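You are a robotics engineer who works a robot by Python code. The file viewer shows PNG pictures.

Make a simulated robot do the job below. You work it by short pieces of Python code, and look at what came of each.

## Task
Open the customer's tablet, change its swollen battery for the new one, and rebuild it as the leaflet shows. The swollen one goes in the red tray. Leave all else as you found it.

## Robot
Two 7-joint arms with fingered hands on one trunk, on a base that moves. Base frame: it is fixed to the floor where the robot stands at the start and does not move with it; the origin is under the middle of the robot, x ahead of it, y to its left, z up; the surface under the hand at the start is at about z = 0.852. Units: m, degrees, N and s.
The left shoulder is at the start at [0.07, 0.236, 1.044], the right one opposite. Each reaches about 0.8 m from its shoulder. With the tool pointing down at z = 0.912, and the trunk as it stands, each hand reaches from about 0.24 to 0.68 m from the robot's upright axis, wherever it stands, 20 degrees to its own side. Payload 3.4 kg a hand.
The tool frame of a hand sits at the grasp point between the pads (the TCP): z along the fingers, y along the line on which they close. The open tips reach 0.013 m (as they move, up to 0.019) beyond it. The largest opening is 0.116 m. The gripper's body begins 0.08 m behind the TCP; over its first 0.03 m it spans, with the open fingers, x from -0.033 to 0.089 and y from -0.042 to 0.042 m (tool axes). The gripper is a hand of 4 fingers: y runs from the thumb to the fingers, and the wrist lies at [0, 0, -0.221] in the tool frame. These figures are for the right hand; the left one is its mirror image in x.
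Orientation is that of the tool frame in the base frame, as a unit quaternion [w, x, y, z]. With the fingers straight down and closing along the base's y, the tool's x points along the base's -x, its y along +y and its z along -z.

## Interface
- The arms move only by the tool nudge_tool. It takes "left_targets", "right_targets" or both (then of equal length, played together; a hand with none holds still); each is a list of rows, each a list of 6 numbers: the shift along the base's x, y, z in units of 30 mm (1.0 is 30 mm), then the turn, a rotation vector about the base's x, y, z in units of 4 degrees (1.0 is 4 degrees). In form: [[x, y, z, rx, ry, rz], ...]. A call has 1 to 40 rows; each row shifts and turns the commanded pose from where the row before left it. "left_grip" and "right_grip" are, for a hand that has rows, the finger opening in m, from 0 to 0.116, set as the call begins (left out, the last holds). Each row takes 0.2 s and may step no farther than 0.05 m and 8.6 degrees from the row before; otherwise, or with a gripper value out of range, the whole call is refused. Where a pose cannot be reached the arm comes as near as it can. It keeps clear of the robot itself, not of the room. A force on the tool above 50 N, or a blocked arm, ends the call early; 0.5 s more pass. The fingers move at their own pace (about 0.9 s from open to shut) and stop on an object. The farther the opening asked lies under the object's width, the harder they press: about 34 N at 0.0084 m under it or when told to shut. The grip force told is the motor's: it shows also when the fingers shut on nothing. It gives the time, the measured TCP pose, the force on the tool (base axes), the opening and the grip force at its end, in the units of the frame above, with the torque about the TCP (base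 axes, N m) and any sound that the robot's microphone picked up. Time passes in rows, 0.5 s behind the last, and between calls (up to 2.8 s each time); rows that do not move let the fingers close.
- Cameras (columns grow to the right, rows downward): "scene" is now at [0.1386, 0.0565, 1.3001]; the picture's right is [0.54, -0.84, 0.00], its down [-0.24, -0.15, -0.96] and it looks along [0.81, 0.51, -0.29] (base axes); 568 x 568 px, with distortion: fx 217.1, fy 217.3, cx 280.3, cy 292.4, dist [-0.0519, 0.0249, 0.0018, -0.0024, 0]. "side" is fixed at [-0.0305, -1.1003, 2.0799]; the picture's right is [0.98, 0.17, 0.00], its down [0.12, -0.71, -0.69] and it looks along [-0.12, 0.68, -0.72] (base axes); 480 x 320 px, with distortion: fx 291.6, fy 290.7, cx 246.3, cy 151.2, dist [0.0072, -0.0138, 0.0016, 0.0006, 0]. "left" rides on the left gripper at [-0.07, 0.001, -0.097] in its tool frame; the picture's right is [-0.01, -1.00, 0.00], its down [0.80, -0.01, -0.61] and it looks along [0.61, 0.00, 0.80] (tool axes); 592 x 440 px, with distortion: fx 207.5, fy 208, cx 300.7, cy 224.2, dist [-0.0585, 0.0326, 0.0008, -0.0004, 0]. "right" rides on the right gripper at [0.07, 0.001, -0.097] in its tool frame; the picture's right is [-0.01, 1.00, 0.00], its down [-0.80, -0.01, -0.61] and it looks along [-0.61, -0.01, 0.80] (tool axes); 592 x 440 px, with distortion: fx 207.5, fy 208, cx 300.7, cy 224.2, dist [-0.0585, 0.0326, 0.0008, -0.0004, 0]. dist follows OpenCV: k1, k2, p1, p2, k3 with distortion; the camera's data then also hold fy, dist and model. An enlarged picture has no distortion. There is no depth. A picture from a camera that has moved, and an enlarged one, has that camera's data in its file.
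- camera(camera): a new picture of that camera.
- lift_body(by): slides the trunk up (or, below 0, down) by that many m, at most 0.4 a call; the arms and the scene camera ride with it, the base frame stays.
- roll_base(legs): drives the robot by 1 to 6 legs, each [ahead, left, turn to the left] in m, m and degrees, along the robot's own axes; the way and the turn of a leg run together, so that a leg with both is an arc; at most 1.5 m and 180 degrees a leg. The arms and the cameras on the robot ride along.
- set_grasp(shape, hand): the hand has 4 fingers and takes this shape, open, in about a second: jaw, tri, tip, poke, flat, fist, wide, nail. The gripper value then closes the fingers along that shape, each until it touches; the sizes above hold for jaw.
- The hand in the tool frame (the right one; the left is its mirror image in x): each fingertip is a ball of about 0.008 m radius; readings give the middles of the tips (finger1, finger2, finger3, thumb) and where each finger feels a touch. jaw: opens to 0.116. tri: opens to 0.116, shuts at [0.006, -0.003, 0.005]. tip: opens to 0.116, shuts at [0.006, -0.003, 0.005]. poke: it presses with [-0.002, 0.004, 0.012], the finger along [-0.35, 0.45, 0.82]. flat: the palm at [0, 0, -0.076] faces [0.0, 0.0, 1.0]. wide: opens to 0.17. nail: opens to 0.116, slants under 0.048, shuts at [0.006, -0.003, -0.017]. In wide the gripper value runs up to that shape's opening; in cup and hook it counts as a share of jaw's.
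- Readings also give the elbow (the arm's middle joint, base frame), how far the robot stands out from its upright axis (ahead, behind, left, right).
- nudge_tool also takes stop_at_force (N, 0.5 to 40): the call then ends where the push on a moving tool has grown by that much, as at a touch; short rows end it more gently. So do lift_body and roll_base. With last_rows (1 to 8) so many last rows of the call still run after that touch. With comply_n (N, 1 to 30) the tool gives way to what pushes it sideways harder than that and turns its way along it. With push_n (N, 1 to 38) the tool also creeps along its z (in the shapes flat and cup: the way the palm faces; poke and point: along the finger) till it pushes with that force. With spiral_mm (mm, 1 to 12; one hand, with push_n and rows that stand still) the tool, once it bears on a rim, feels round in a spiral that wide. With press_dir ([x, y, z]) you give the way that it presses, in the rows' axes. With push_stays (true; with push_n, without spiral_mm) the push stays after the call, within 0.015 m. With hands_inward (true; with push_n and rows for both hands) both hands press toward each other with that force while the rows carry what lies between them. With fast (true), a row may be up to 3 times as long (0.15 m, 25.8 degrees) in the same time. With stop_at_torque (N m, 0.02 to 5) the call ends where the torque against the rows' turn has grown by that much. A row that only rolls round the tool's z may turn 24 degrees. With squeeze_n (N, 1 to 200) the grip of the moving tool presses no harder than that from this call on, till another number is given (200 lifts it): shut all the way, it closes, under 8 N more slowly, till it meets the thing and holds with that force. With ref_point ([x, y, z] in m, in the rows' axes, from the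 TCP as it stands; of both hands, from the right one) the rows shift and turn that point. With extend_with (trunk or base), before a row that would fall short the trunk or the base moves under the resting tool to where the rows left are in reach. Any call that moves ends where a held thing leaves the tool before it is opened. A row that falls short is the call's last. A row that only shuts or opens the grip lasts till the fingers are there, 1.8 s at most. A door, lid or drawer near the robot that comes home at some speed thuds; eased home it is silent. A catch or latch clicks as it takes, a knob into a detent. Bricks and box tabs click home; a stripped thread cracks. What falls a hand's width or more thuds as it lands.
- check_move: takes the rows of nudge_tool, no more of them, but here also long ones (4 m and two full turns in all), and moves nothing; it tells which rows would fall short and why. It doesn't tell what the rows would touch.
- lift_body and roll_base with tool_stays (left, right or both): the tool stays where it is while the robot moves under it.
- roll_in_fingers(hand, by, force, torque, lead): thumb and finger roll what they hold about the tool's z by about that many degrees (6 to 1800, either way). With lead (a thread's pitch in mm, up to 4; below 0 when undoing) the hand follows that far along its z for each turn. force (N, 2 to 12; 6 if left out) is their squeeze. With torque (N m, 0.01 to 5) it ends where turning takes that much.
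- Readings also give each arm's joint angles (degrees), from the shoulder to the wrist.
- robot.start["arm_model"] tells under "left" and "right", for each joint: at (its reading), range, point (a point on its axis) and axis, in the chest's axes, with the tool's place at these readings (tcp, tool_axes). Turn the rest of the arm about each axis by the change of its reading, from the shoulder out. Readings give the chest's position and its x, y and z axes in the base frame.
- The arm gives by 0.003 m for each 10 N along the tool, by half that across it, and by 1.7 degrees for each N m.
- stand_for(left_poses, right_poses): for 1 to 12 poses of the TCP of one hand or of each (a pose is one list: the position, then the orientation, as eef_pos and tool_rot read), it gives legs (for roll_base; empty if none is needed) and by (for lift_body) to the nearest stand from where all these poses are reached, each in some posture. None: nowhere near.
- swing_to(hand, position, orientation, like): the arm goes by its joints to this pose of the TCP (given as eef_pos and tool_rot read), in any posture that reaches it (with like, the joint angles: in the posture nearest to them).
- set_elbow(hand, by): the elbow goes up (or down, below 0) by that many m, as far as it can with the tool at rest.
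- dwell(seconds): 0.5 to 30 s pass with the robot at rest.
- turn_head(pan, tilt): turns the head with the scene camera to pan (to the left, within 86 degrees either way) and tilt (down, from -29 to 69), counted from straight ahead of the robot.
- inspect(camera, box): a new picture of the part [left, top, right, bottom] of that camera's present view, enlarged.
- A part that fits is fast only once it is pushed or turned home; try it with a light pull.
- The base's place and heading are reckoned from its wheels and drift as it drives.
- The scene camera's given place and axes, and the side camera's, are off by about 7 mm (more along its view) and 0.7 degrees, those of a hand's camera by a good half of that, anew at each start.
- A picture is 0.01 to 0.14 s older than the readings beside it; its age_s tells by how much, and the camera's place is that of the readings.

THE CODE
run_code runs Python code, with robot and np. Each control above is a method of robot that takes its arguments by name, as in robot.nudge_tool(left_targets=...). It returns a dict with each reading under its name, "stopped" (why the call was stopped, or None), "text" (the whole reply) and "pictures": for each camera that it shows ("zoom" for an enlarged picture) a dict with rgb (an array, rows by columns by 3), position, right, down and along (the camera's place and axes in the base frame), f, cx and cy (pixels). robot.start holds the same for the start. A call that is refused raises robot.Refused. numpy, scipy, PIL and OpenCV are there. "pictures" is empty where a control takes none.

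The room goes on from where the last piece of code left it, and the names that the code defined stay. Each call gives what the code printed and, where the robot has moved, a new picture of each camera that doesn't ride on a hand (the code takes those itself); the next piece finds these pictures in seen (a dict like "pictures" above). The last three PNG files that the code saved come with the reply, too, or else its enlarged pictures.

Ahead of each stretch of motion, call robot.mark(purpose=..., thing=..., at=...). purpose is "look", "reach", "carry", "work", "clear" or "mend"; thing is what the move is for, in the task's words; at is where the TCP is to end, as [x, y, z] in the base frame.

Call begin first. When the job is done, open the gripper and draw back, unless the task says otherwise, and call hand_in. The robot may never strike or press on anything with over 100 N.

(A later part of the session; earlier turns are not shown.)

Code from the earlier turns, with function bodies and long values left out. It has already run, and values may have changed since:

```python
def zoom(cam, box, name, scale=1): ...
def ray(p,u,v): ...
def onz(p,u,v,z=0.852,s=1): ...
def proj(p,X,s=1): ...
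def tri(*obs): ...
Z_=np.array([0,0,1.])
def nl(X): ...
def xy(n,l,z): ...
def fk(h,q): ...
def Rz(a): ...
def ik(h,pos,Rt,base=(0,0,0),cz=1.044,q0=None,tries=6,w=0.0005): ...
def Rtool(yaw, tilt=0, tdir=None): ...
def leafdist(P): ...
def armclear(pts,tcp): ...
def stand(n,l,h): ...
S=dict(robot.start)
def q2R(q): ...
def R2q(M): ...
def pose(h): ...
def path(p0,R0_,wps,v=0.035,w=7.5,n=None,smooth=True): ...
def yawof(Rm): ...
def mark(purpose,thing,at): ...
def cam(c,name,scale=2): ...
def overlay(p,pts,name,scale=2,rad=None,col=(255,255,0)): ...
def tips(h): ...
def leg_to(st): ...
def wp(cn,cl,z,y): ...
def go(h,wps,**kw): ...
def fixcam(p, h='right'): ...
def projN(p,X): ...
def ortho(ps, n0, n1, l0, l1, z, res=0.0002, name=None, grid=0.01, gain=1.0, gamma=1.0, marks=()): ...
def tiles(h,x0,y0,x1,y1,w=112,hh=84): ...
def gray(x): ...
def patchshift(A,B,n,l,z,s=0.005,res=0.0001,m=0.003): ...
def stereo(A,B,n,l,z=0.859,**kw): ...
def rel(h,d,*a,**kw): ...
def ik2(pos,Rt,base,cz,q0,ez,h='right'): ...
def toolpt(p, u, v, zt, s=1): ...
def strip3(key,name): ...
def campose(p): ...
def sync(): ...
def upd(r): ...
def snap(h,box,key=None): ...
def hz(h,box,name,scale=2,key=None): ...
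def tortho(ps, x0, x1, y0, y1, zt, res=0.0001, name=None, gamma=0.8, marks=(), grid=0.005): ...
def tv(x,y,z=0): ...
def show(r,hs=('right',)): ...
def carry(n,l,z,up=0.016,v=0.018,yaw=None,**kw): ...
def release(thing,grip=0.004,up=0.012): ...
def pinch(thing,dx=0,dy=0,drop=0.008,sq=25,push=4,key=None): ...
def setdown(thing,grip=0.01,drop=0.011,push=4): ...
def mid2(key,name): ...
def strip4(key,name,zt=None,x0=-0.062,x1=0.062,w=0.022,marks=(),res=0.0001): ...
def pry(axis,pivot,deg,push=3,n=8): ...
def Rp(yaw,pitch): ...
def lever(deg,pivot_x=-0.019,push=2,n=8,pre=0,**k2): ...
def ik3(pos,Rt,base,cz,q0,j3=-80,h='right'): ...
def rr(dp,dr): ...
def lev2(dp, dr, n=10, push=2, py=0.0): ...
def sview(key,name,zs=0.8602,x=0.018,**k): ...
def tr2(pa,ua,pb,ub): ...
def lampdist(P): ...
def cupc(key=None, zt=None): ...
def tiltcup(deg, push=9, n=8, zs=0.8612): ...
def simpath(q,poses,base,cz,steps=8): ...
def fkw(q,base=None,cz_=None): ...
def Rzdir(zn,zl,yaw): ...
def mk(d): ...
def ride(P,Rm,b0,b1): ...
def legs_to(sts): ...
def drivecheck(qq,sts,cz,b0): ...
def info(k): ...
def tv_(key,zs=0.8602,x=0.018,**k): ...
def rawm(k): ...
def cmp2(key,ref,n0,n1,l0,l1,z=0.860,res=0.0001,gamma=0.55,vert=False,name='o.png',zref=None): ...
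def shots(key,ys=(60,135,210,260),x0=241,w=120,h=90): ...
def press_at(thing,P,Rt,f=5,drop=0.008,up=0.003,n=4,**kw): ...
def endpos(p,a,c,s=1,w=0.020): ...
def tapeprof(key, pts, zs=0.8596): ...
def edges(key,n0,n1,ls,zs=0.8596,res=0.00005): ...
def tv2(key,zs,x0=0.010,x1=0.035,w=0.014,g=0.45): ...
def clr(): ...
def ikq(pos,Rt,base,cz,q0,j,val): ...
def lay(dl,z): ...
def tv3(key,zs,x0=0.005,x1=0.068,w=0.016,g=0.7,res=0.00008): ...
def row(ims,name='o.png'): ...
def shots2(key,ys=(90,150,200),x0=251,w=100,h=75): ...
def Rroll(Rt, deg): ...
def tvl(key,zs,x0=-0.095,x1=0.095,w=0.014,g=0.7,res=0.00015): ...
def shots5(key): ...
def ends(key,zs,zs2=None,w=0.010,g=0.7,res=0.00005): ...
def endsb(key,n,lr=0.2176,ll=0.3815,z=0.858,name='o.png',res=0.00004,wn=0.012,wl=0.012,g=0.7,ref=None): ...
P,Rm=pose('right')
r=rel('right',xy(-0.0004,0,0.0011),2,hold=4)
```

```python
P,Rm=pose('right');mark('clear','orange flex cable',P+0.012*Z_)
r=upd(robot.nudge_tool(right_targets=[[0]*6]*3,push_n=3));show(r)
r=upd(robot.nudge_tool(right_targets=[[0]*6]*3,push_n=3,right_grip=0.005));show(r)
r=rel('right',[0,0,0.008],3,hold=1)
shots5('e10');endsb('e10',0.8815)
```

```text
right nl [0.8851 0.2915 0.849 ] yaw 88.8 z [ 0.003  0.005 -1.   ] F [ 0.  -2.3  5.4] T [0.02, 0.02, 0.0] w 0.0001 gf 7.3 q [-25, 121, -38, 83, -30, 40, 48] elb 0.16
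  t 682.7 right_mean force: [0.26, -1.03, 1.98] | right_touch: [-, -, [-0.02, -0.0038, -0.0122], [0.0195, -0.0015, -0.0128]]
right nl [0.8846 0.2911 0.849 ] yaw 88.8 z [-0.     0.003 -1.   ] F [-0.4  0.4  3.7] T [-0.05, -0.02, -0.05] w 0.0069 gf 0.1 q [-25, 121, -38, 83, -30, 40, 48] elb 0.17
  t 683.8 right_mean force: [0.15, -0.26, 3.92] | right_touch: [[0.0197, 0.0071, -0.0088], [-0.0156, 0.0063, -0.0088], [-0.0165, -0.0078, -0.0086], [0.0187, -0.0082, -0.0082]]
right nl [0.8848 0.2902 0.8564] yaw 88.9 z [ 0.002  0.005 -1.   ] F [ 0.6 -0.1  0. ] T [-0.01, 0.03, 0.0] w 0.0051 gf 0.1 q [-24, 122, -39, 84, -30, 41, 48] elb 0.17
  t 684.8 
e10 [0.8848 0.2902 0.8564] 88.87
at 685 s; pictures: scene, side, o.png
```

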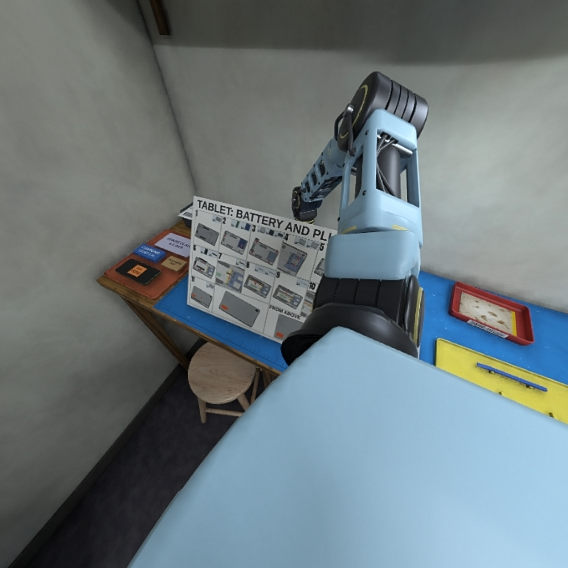

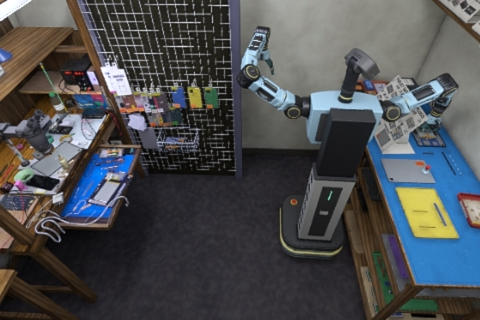

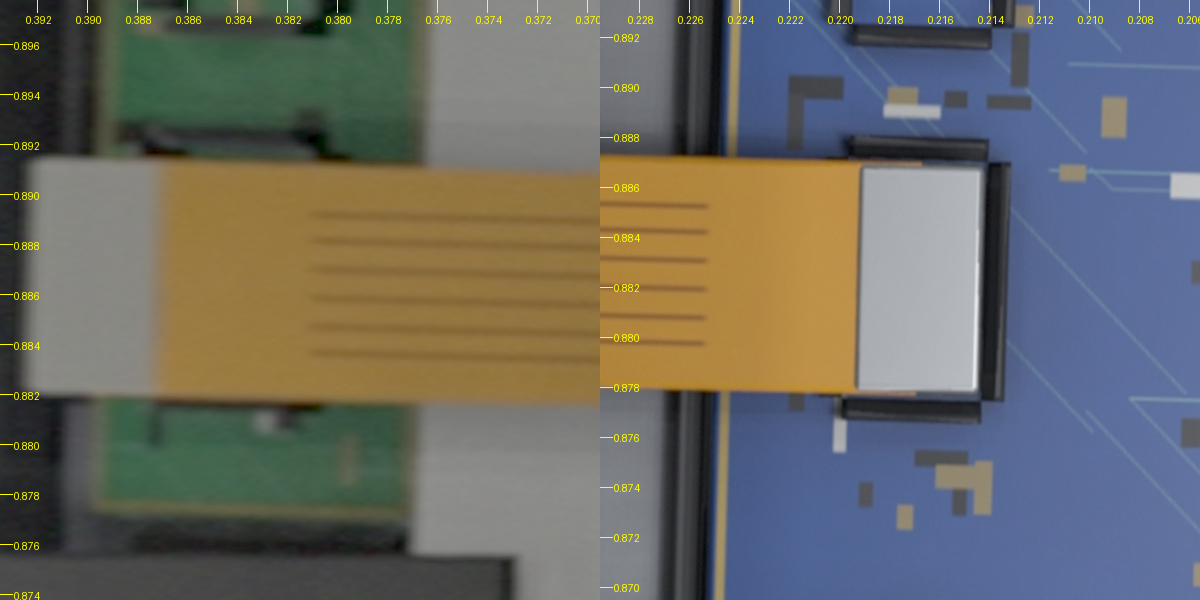

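```python
Rt=Rp(88.8,0)
wps=[(xy(0.886,0.285,0.868),Rt),(xy(0.898,0.15,0.876),Rt),(xy(0.910,0.033,0.866),Rt),(xy(0.9108,0.0215,0.854),Rt)]
mark('reach','black flex cable',xy(0.9108,0.0215,0.844))
r=go('right',wps,v=0.026,hold=2);print(clr())
shots5('h1_');row(ends('h1_',0.8565))
```

```text
right nl [0.9114 0.023  0.8534] yaw 88.4 z [ 0.003 -0.003 -1.   ] F [ 1.   0.1 -0.2] T [0.0, -0.04, 0.03] w 0.0051 gf 0.0 q [19, 126, -101, 91, -19, 34, 8] elb 0.20
  t 687.9 right_mean force: [0.5, -0.47, -0.77]
0.145
h1_ [0.9114 0.023  0.8534] 88.39
at 688 s; pictures: scene, side, o.png
```

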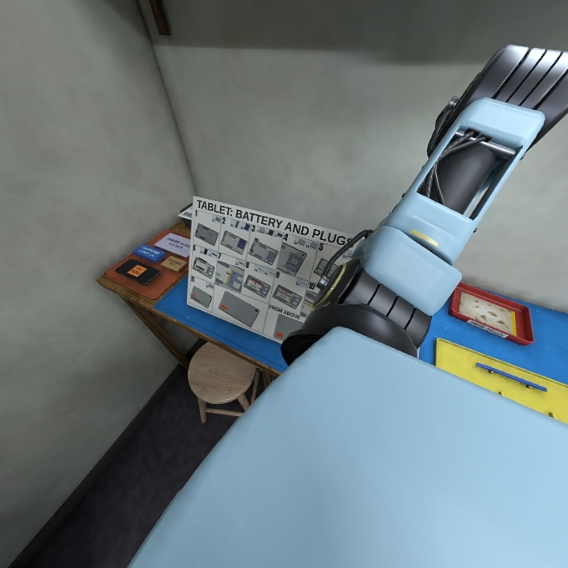

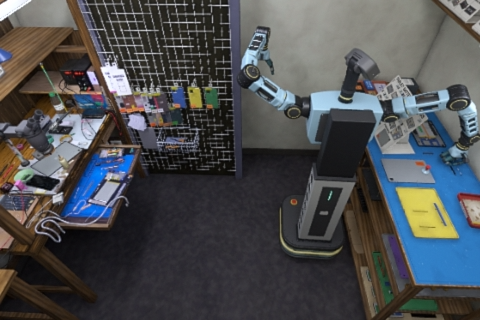

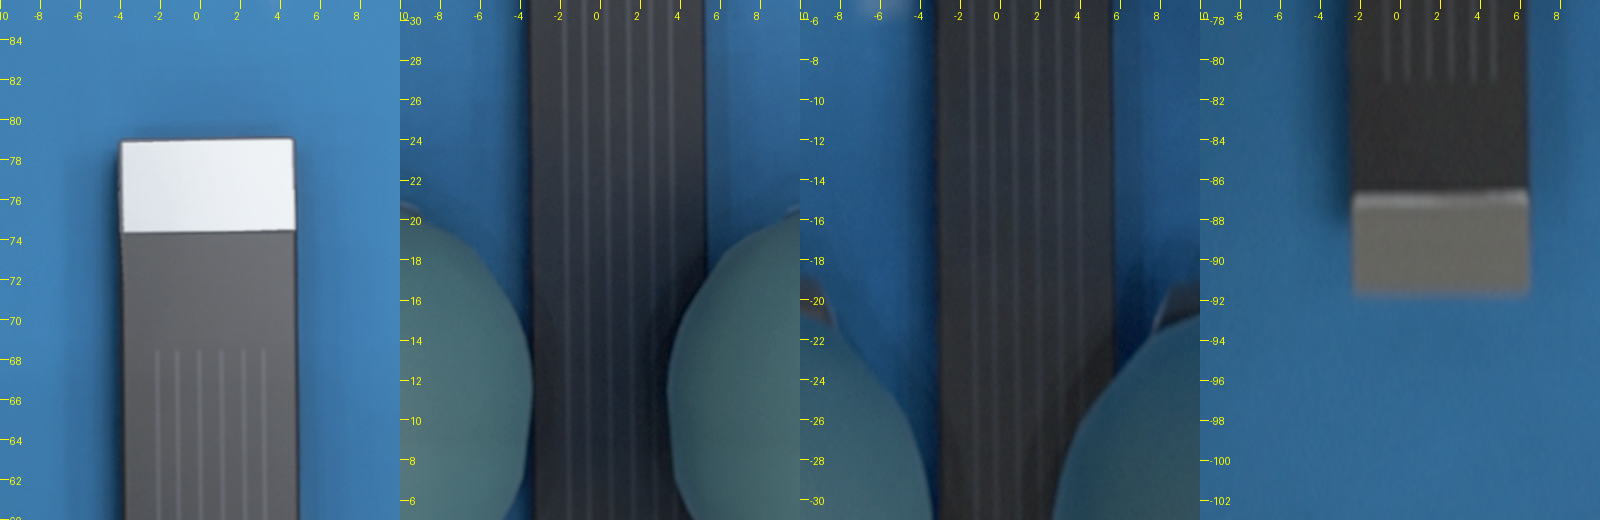

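```python
r=rel('right',tv(0.002,0.0009,-0.003),2,rot=(0,0,0.6))
r=rel('right',[0,0,-0.009],7,stop_at_force=1.5)
r=upd(robot.nudge_tool(right_targets=[[0]*6]*3,right_grip=0.0,squeeze_n=7));show(r);print(S['right_fingertips'])
mark('carry','black flex cable',xy(0.9,0.291,0.849))
r=rel('right',[0,0,0.012],4,hold=1)
shots5('h2_');row(ends('h2_',pose('right')[0][2]+0.0127))
```

```text
right nl [0.9102 0.0204 0.8494] yaw 88.8 z [ 0.003 -0.006 -1.   ] F [ 0.8 -0.   0.7] T [0.0, 0.0, -0.01] w 0.0051 gf 0.1 q [20, 126, -101, 91, -19, 34, 7] elb 0.21
  t 688.9 
right nl [0.9121 0.0207 0.8422] yaw 88.8 z [ 0.003 -0.004 -1.   ] F [1.  0.2 2.3] T [0.03, 0.01, 0.01] w 0.0054 gf 0.0 q [20, 125, -102, 91, -18, 33, 7] elb 0.20
  t 691.1 right_touch: [-, -, [-0.0222, -0.0071, -0.0102], [0.0139, -0.0086, -0.008]] | stopped in row 7 (right hand): the force on the tool changed by as much as was asked
right nl [0.9103 0.0205 0.8447] yaw 88.8 z [ 0.003 -0.004 -1.   ] F [0.9 1.2 1.8] T [0.0, -0.02, -0.01] w 0.0001 gf 7.0 q [20, 125, -102, 91, -18, 33, 7] elb 0.20
  t 692.1 right_mean force: [0.05, 0.05, 2.39] | right_touch: [[0.02, 0.0031, -0.013], [-0.017, 0.003, -0.0125], [-0.0168, -0.0029, -0.0127], -]
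[[0.0185, 0.0068, -0.0174], [-0.0188, 0.0065, -0.018], [-0.0192, -0.0052, -0.0175], [0.0188, -0.0063, -0.0176]]
right nl [0.9111 0.0211 0.8552] yaw 88.9 z [ 0.004 -0.005 -1.   ] F [ 0.1  0.3 -0.3] T [-0.01, -0.02, -0.02] w 0.0001 gf 7.6 q [19, 127, -101, 92, -19, 34, 7] elb 0.21
  t 693.3 right_touch: [[0.0168, 0.003, -0.0125], [-0.0197, 0.003, -0.0128], [-0.0198, -0.0033, -0.0126], [0.0198, -0.0026, -0.0133]]
h2_ [0.9111 0.0211 0.8552] 88.88
at 693 s; pictures: scene, side, o.png
```

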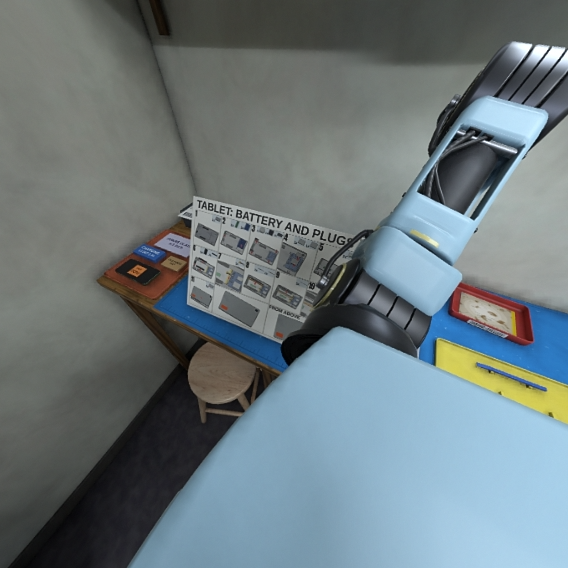

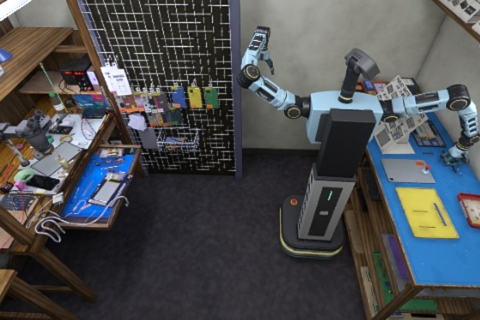

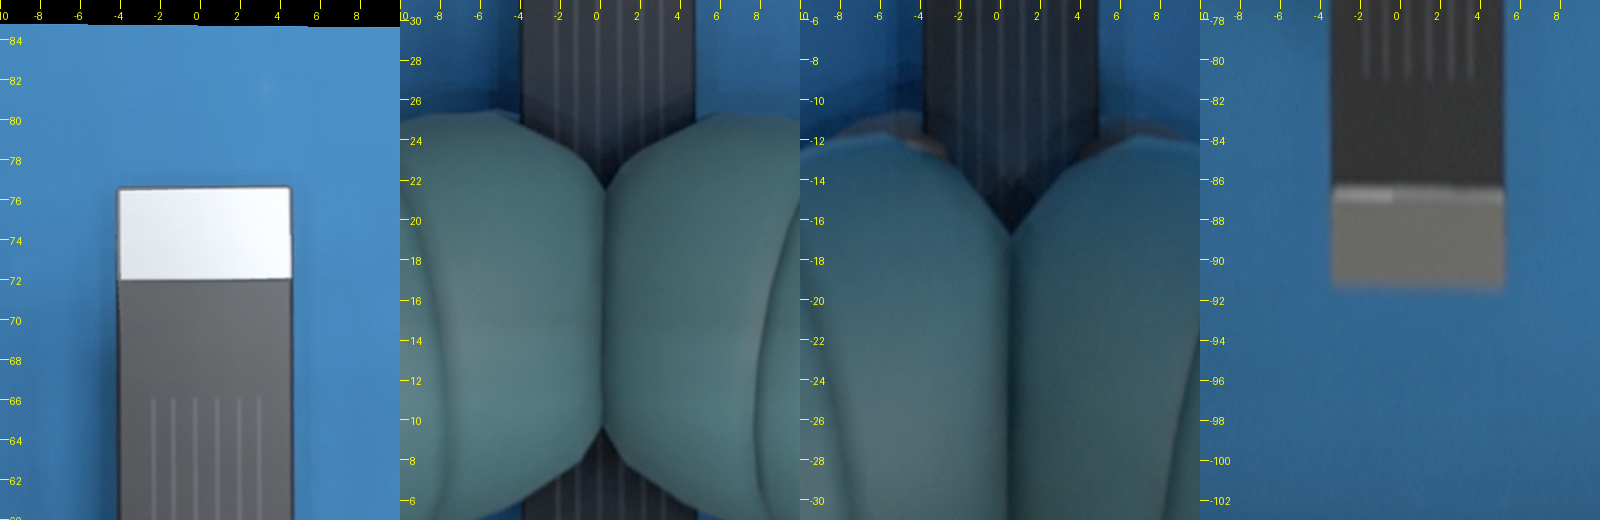

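```python
Rt=Rp(88.4,0);T=xy(0.8999,0.2905,0.8545)
r=go('right',[(xy(0.910,0.04,0.868),Rp(88.8,0)),(T+xy(0,-0.025,0.013),Rt),(T,Rt)],v=0.016,hold=2);print(clr())
shots5('h3_');endsb('h3_',0.897);endsb('f1',0.8925,0.2135,0.378,name='o1.png')
```

```text
right nl [0.8987 0.2901 0.8552] yaw 88.9 z [-0.002 -0.001 -1.   ] F [-0.5  0.8  0.3] T [-0.02, 0.02, 0.02] w 0.0001 gf 7.1 q [-24, 120, -38, 80, -31, 43, 47] elb 0.16
  t 697.8 right_mean force: [-0.33, 0.21, -0.22] | right_touch: [[0.0172, 0.0032, -0.0128], [-0.0199, 0.0034, -0.0128], [-0.0199, -0.0031, -0.0125], [0.02, -0.0034, -0.0131]]
0.119
h3_ [0.8987 0.2901 0.8552] 88.87
at 698 s; pictures: scene, side, o.png, o1.png
```

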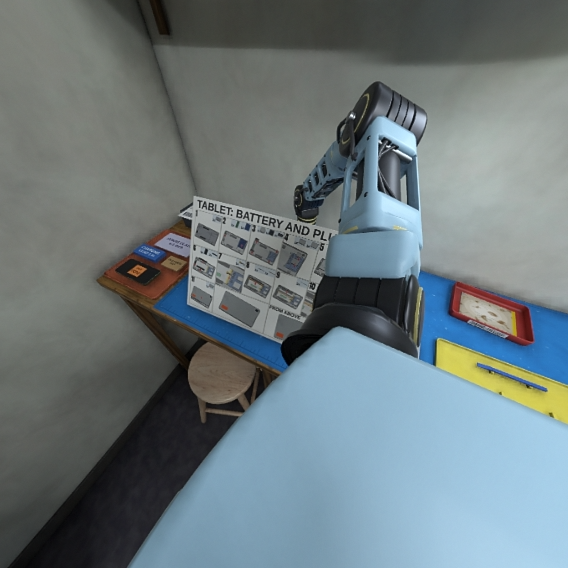

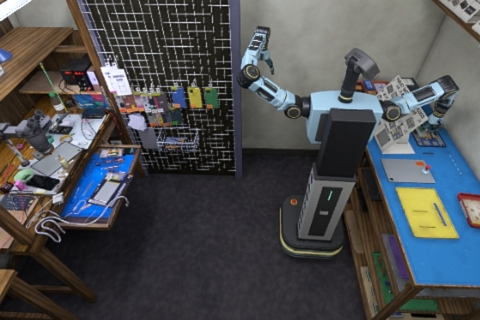

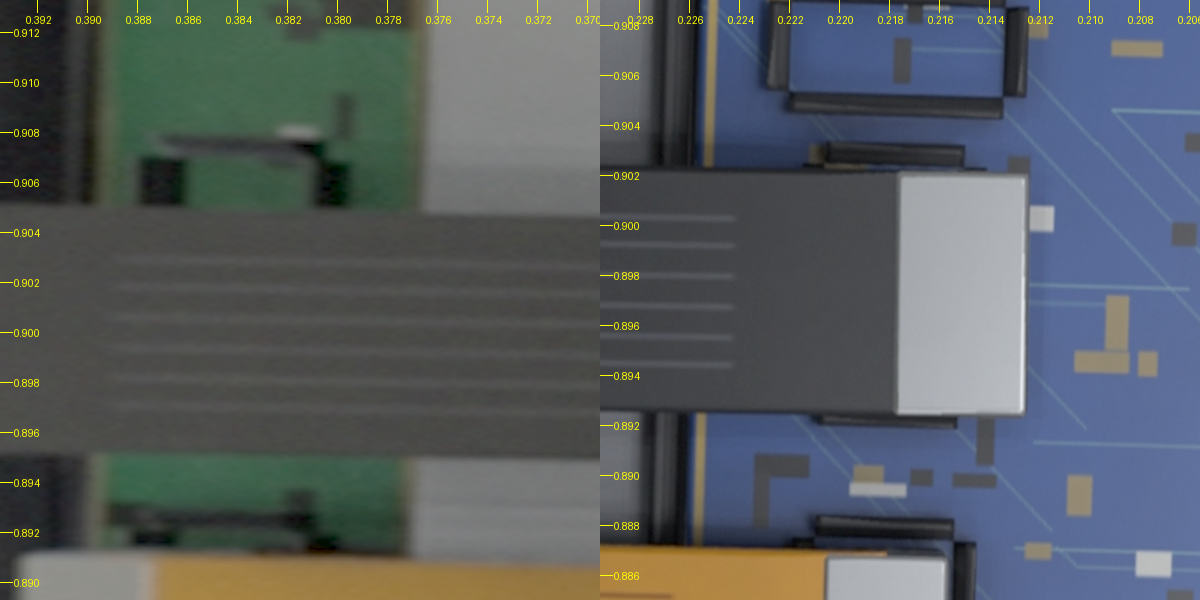

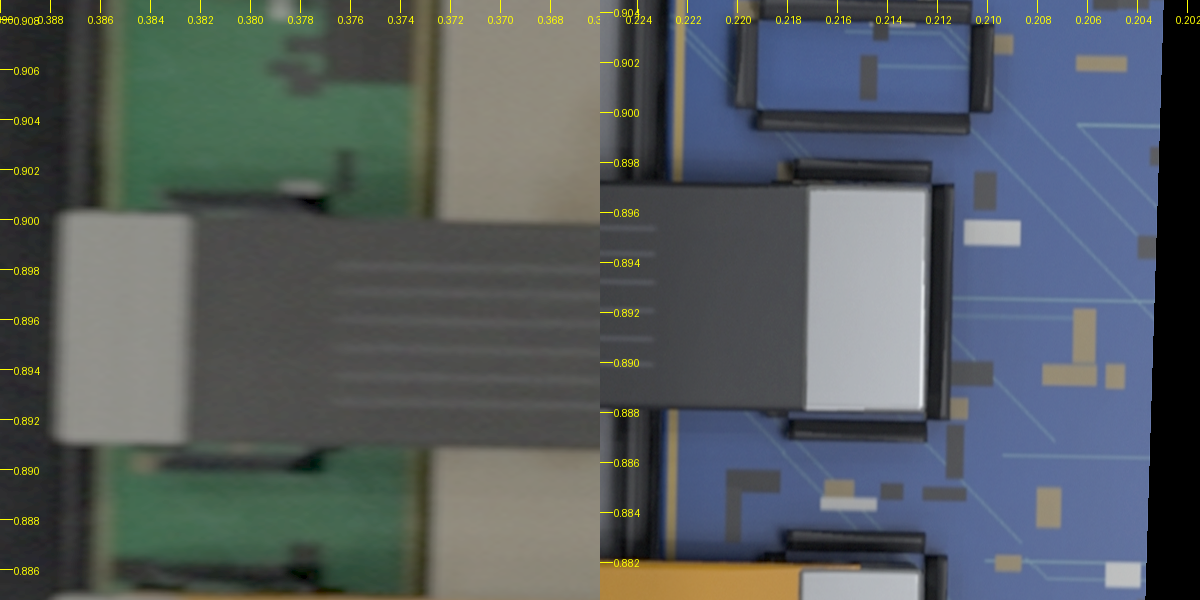

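```python
r=rel('right',xy(0.0013,0.0021,-0.003),3,hold=2,rot=(0,0,-0.70))
shots5('h4_');endsb('h4_',0.897)
```

```text
right nl [0.9007 0.292  0.8522] yaw 87.8 z [-0.002 -0.002 -1.   ] F [-0.1  0.   0.3] T [-0.01, -0.04, 0.0] w 0.0001 gf 7.1 q [-26, 119, -36, 78, -31, 44, 48] elb 0.16
  t 698.9 right_mean force: [-0.06, 0.05, 0.25] | right_touch: [[0.0165, 0.003, -0.0131], [-0.0205, 0.0032, -0.013], [-0.0201, -0.0033, -0.0124], [0.0198, -0.003, -0.0129]]
h4_ [0.9007 0.292  0.8522] 87.82
at 699 s; pictures: scene, side, o.png
```

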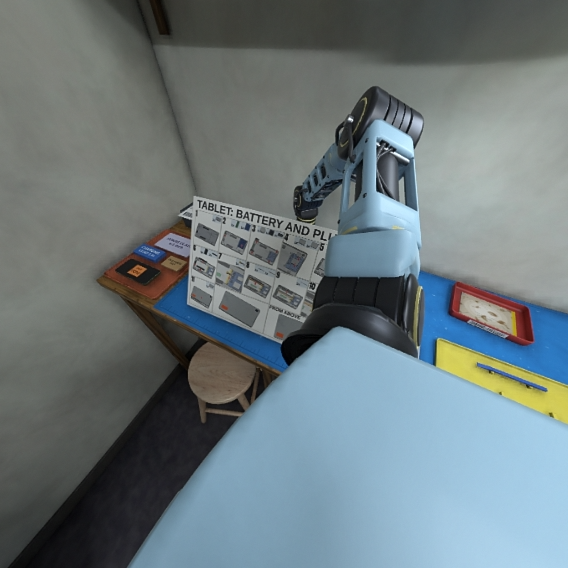

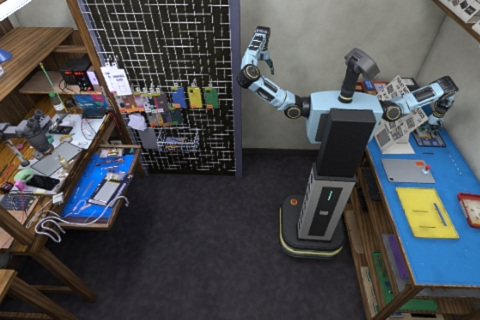

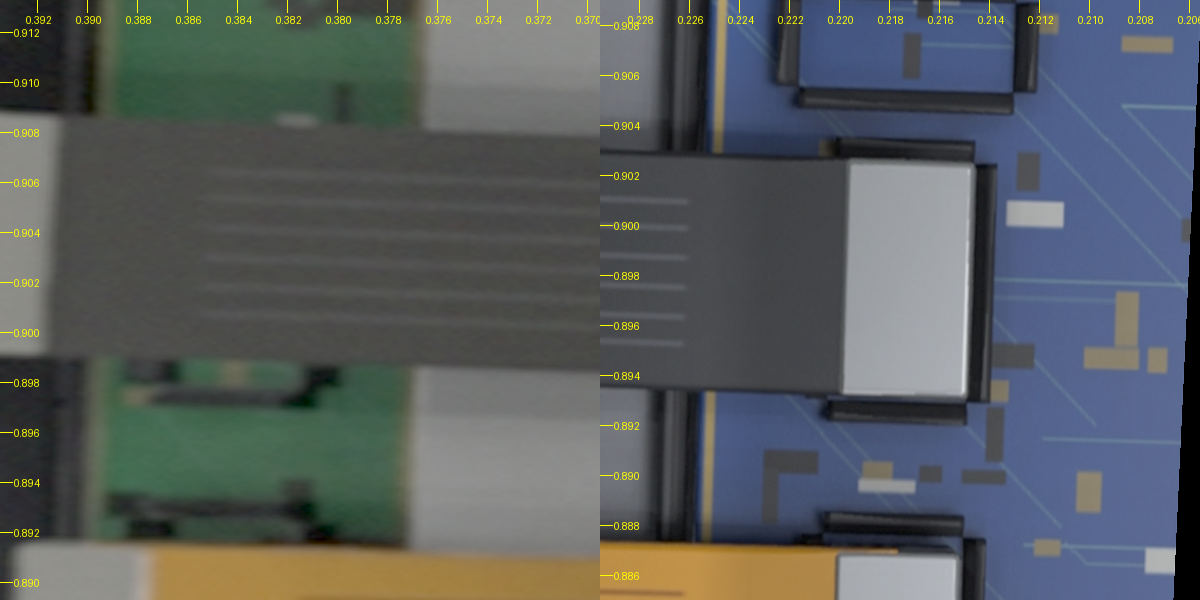

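```python
r=rel('right',xy(-0.0003,-0.0002,-0.0008),2,hold=2,rot=(0,0,0.27))
shots5('h5_');endsb('h5_',0.897)
```

```text
right nl [0.9004 0.2912 0.8503] yaw 87.9 z [-0.003  0.    -1.   ] F [-0.  -0.7 -0.3] T [-0.01, -0.01, 0.01] w 0.0001 gf 7.0 q [-26, 119, -36, 78, -31, 44, 48] elb 0.16
  t 699.8 right_mean force: [0.13, -0.45, 0.05] | right_touch: [[0.0171, 0.0027, -0.0134], [-0.0196, 0.003, -0.0133], [-0.0197, -0.0028, -0.0134], [0.0202, -0.0032, -0.0138]]
h5_ [0.9004 0.2912 0.8503] 87.87
at 700 s; pictures: scene, side, o.png
```

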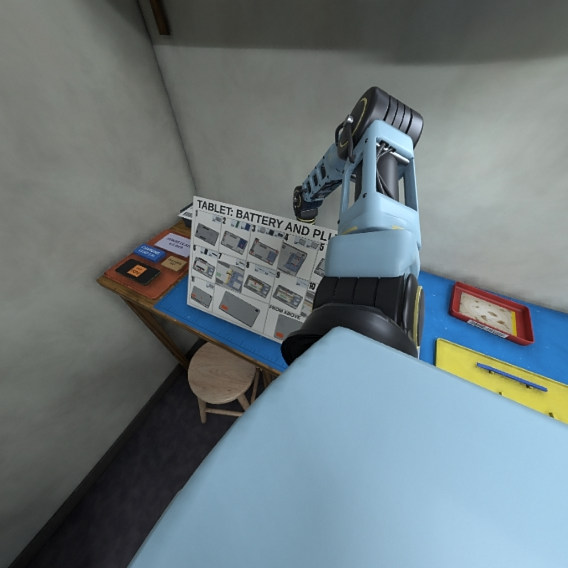

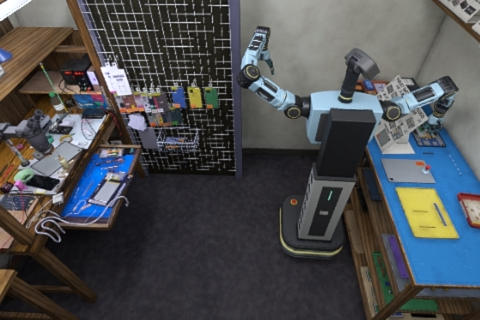

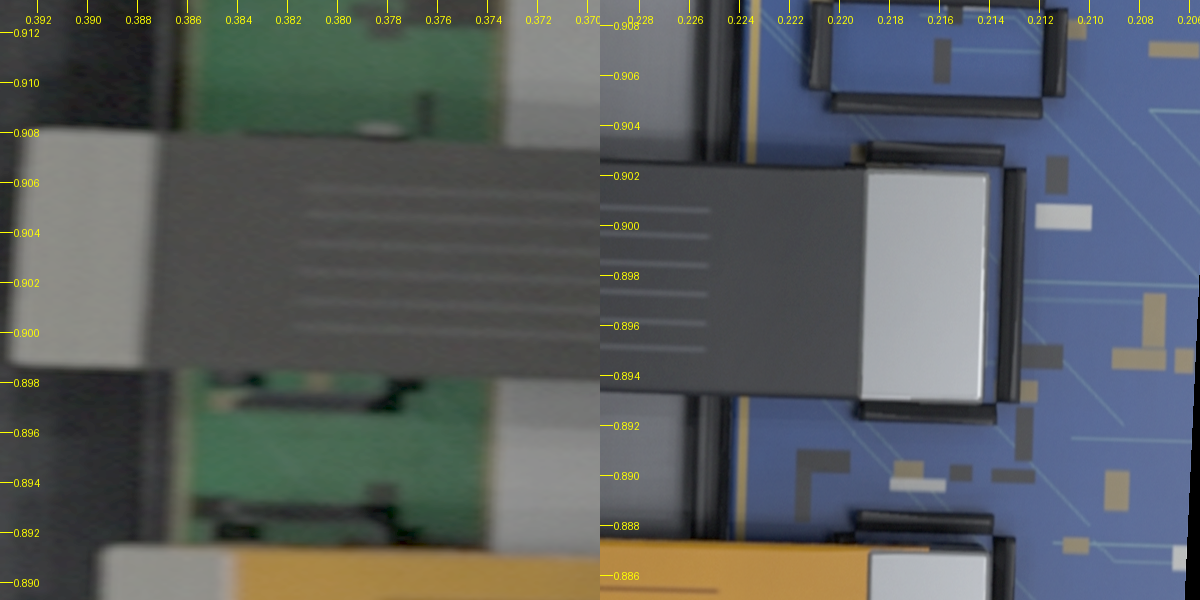

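```python
r=rel('right',xy(-0.0002,-0.0006,0),1,hold=1,rot=(0,0,0.22))
r=rel('right',[0,0,-0.005],6,stop_at_force=1.2)
shots5('h6_');endsb('h6_',0.897)
```

```text
right nl [0.899  0.2919 0.8523] yaw 88.4 z [-0.003 -0.    -1.   ] F [ 0.2  0.2 -1.2] T [-0.01, 0.01, -0.02] w 0.0001 gf 7.3 q [-25, 119, -37, 79, -31, 44, 47] elb 0.16
  t 700.4 right_touch: [[0.0168, 0.004, -0.0131], [-0.0197, 0.0038, -0.0137], [-0.0202, -0.0038, -0.0136], [0.0206, -0.0028, -0.0135]]
right nl [0.8996 0.2916 0.8503] yaw 88.4 z [-0.004 -0.002 -1.   ] F [ 0.  -0.5  0. ] T [-0.02, -0.01, 0.0] w 0.0001 gf 7.0 q [-26, 119, -36, 79, -31, 43, 47] elb 0.15
  t 701.8 right_touch: [[0.0166, 0.0027, -0.0127], [-0.0202, 0.0033, -0.0126], -, [0.02, -0.0026, -0.0135]] | stopped in row 4 (right hand): the force on the tool changed by as much as was asked
h6_ [0.8996 0.2916 0.8503] 88.38
at 702 s; pictures: scene, side, o.png
```

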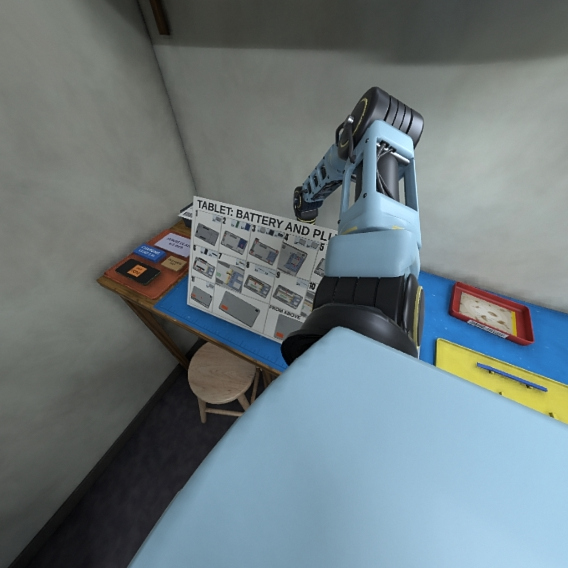

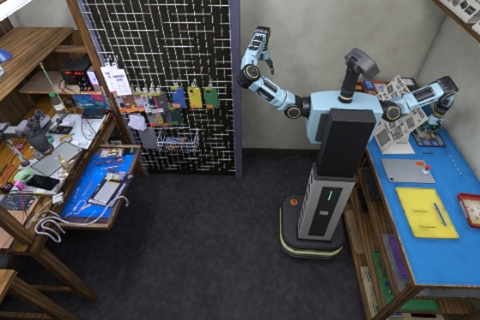

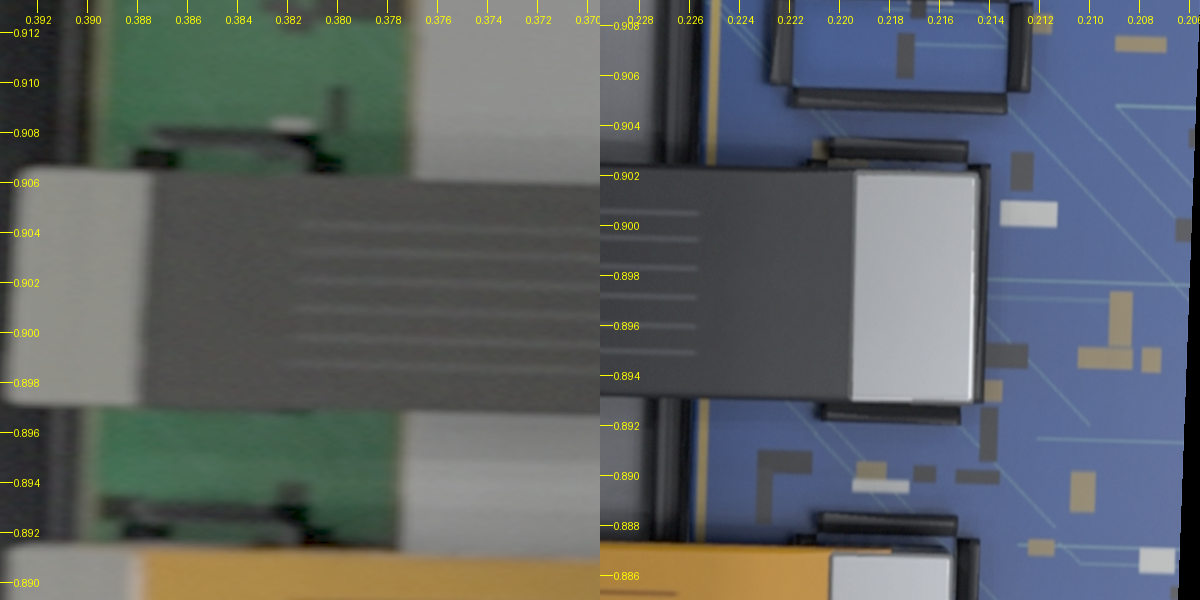

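```python
rows=[list(map(float,np.r_[xy(0.0002,0.00005,0)/0.03,0,0,-0.05/4]))]*3+[[0]*6]*3
r=upd(robot.nudge_tool(right_targets=rows,push_n=1.5));show(r)
shots5('h7_');endsb('h7_',0.897)
```

```text
right nl [0.9006 0.292  0.8493] yaw 88.4 z [-0.004 -0.002 -1.   ] F [ 0.8 -0.9  2.1] T [-0.03, -0.01, -0.02] w 0.0001 gf 6.7 q [-26, 119, -36, 78, -31, 44, 47] elb 0.15
  t 703.1 right_mean force: [0.1, -0.39, 1.67] | right_touch: [[0.017, 0.0028, -0.0131], [-0.0198, 0.0031, -0.0129], -, -]
h7_ [0.9006 0.292  0.8493] 88.37
at 703 s; pictures: scene, side, o.png
```

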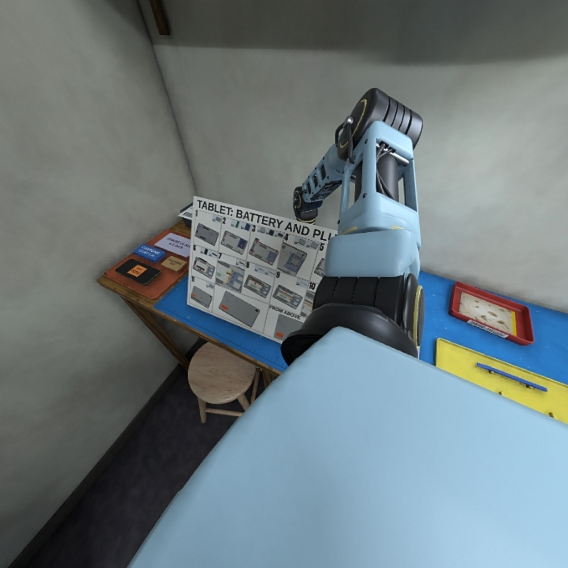

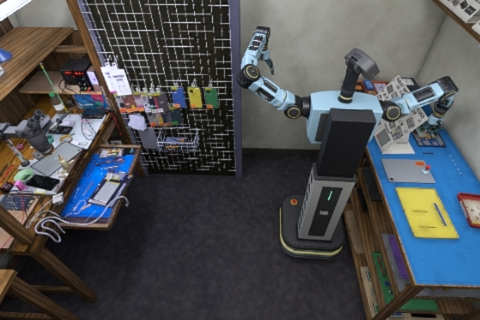

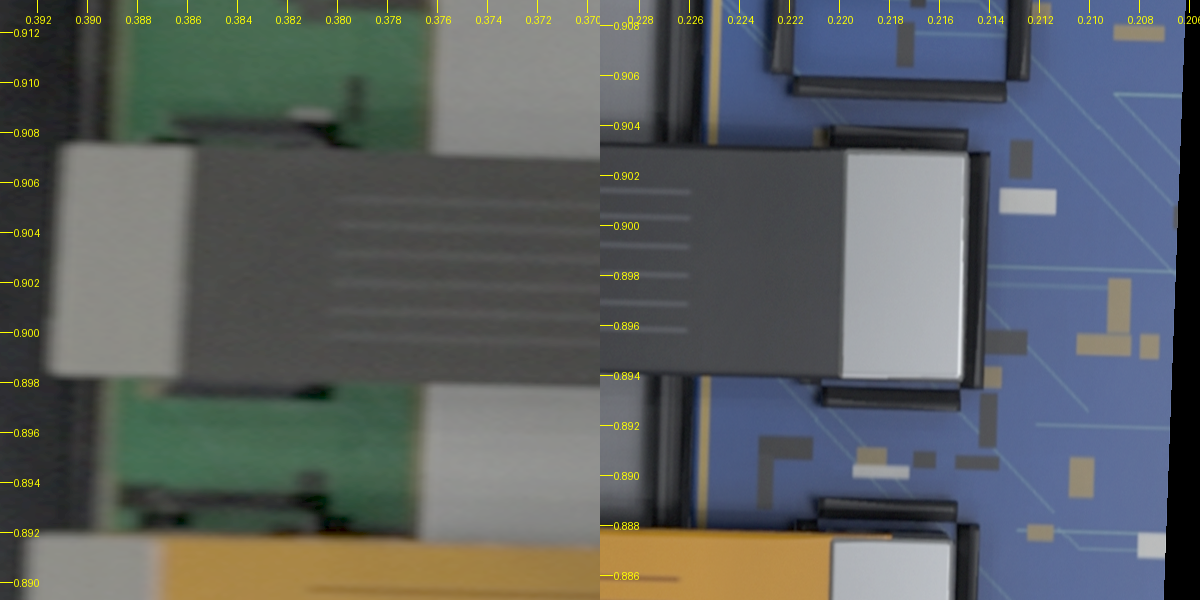

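```python
P,Rm=pose('right');mark('work','press the black flex home, light pull',P)
r=upd(robot.nudge_tool(right_targets=[[0]*6]*5,push_n=6));show(r)
shots5('h8_');endsb('h8_',0.897);endsb('f2',0.8925,0.2135,0.378,name='o1.png')
```

```text
right nl [0.8996 0.292  0.8489] yaw 88.4 z [-0.003  0.001 -1.   ] F [ 1.3 -0.1  5.7] T [0.07, -0.01, 0.0] w 0.0001 gf 7.0 q [-26, 119, -36, 78, -31, 43, 47] elb 0.16
  t 704.3 right_mean force: [1.21, -0.03, 4.21] | right_touch: [[0.0173, 0.0027, -0.0116], [-0.0197, 0.0029, -0.0117], -, [0.0205, -0.0031, -0.012]] | heard: snap
h8_ [0.8996 0.292  0.8489] 88.43
at 704 s; pictures: scene, side, o.png, o1.png
```

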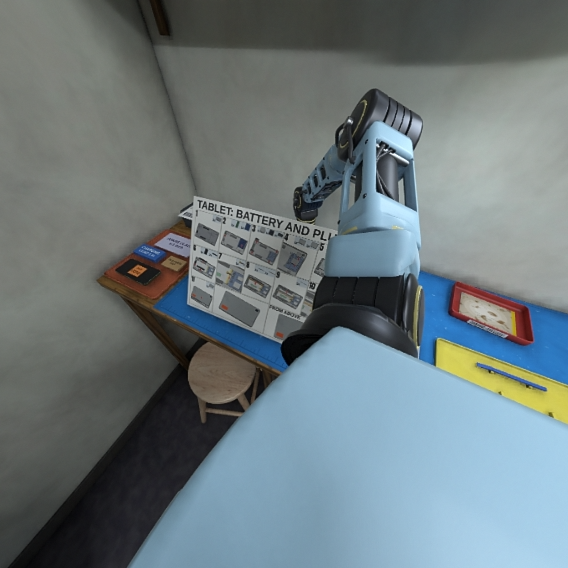

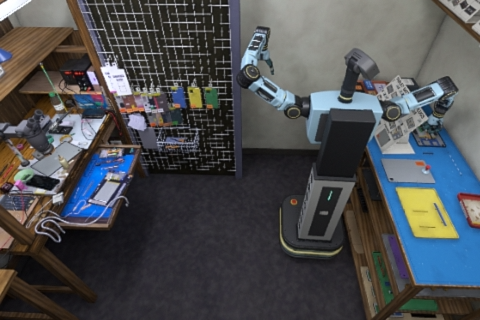

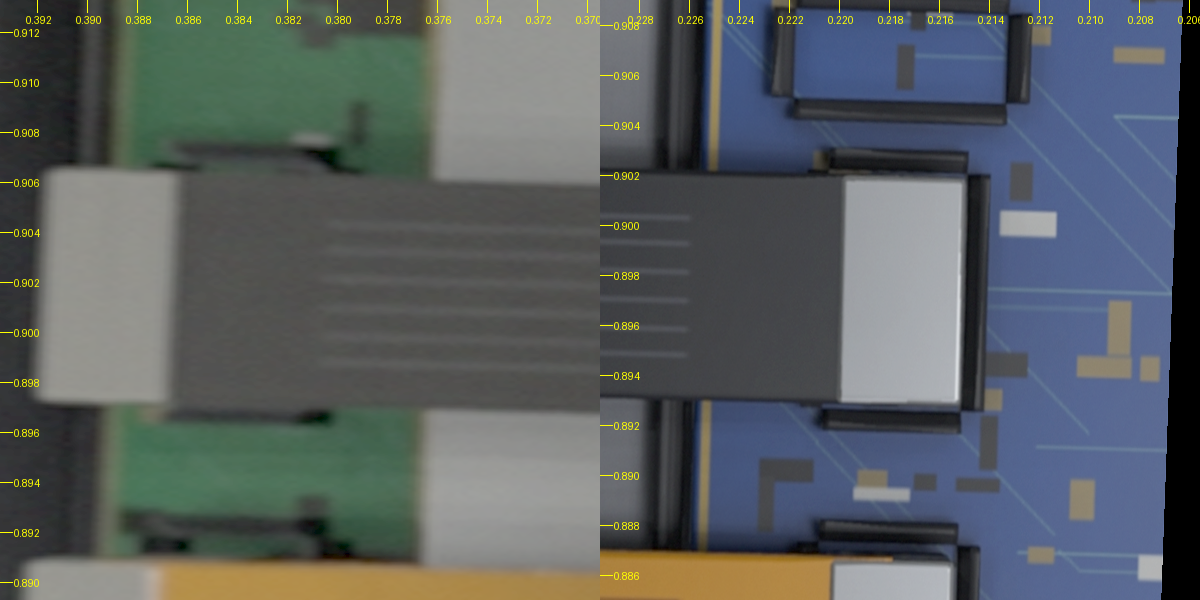

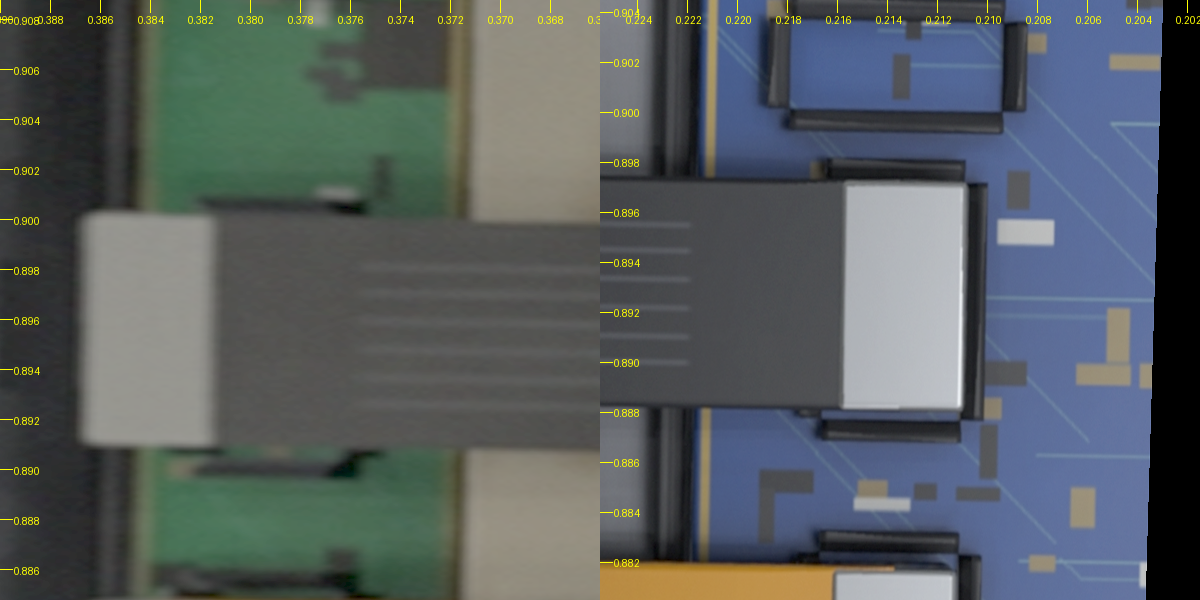

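```python
r=rel('right',[0,0,0.0034],4,hold=4)
shots5('h9_');endsb('h9_',0.897)
```

```text
right nl [0.8997 0.2919 0.8492] yaw 88.4 z [-0.005  0.002 -1.   ] F [ 0.3  1.7 -1.1] T [0.1, 0.0, -0.06] w 0.0001 gf 6.6 q [-26, 119, -37, 78, -31, 43, 47] elb 0.15
  t 706.6 right_mean force: [-0.47, 1.31, -0.31] | right_touch: [[0.0205, 0.0024, -0.0115], [-0.0167, 0.0026, -0.0134], [-0.0175, -0.0027, -0.0125], [0.0217, -0.0027, -0.0132]]
h9_ [0.8997 0.2919 0.8492] 88.4
at 707 s; pictures: scene, side, o.png
```

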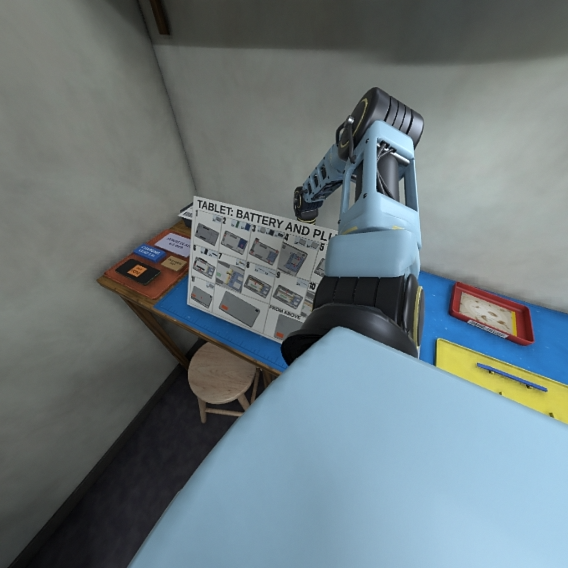

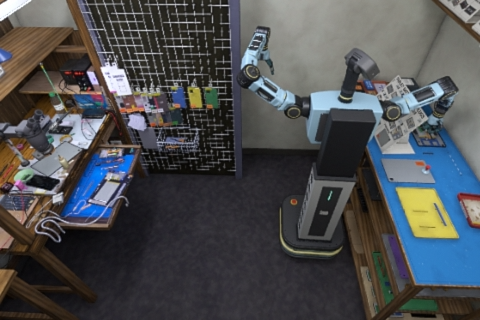

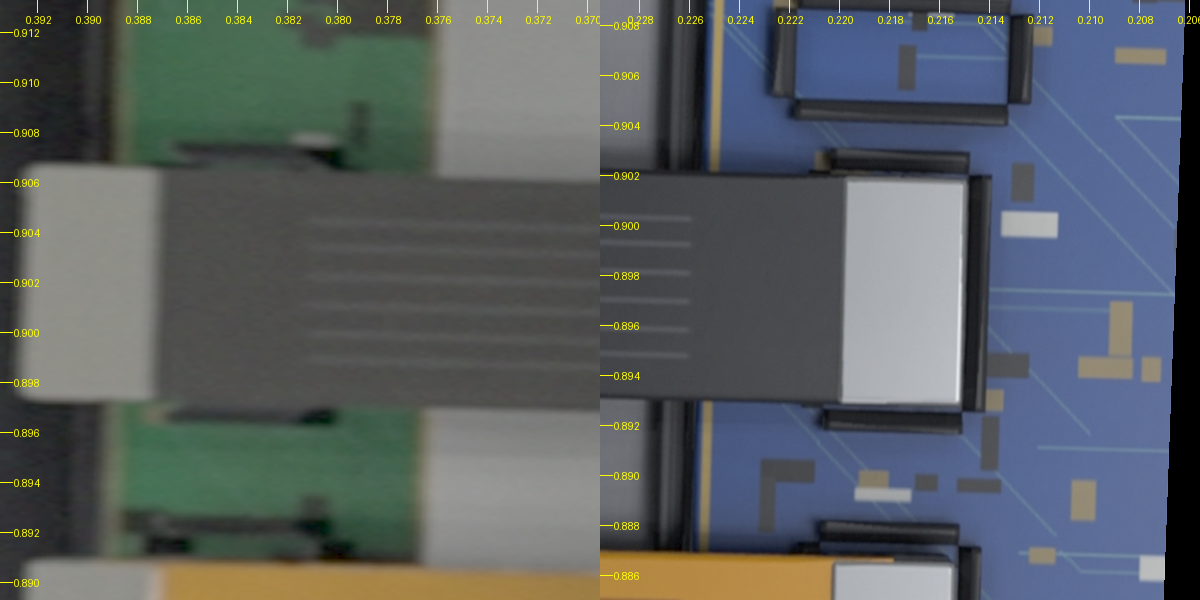

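```python
r=rel('right',[0,0,0.0008],2,hold=4)
shots5('h10_');endsb('h10_',0.897)
```

```text
right nl [0.8999 0.2903 0.8503] yaw 88.3 z [-0.006  0.002 -1.   ] F [-1.1  0.9 -2.9] T [0.11, -0.01, -0.03] w 0.0001 gf 7.3 q [-25, 119, -37, 79, -31, 43, 47] elb 0.16
  t 707.8 right_mean force: [-0.64, 0.41, -3.65] | right_touch: [[0.0209, 0.0028, -0.0119], [-0.0172, 0.0039, -0.0127], -, [0.0213, -0.0025, -0.0131]]
h10_ [0.8999 0.2903 0.8503] 88.33
at 708 s; pictures: scene, side, o.png
```

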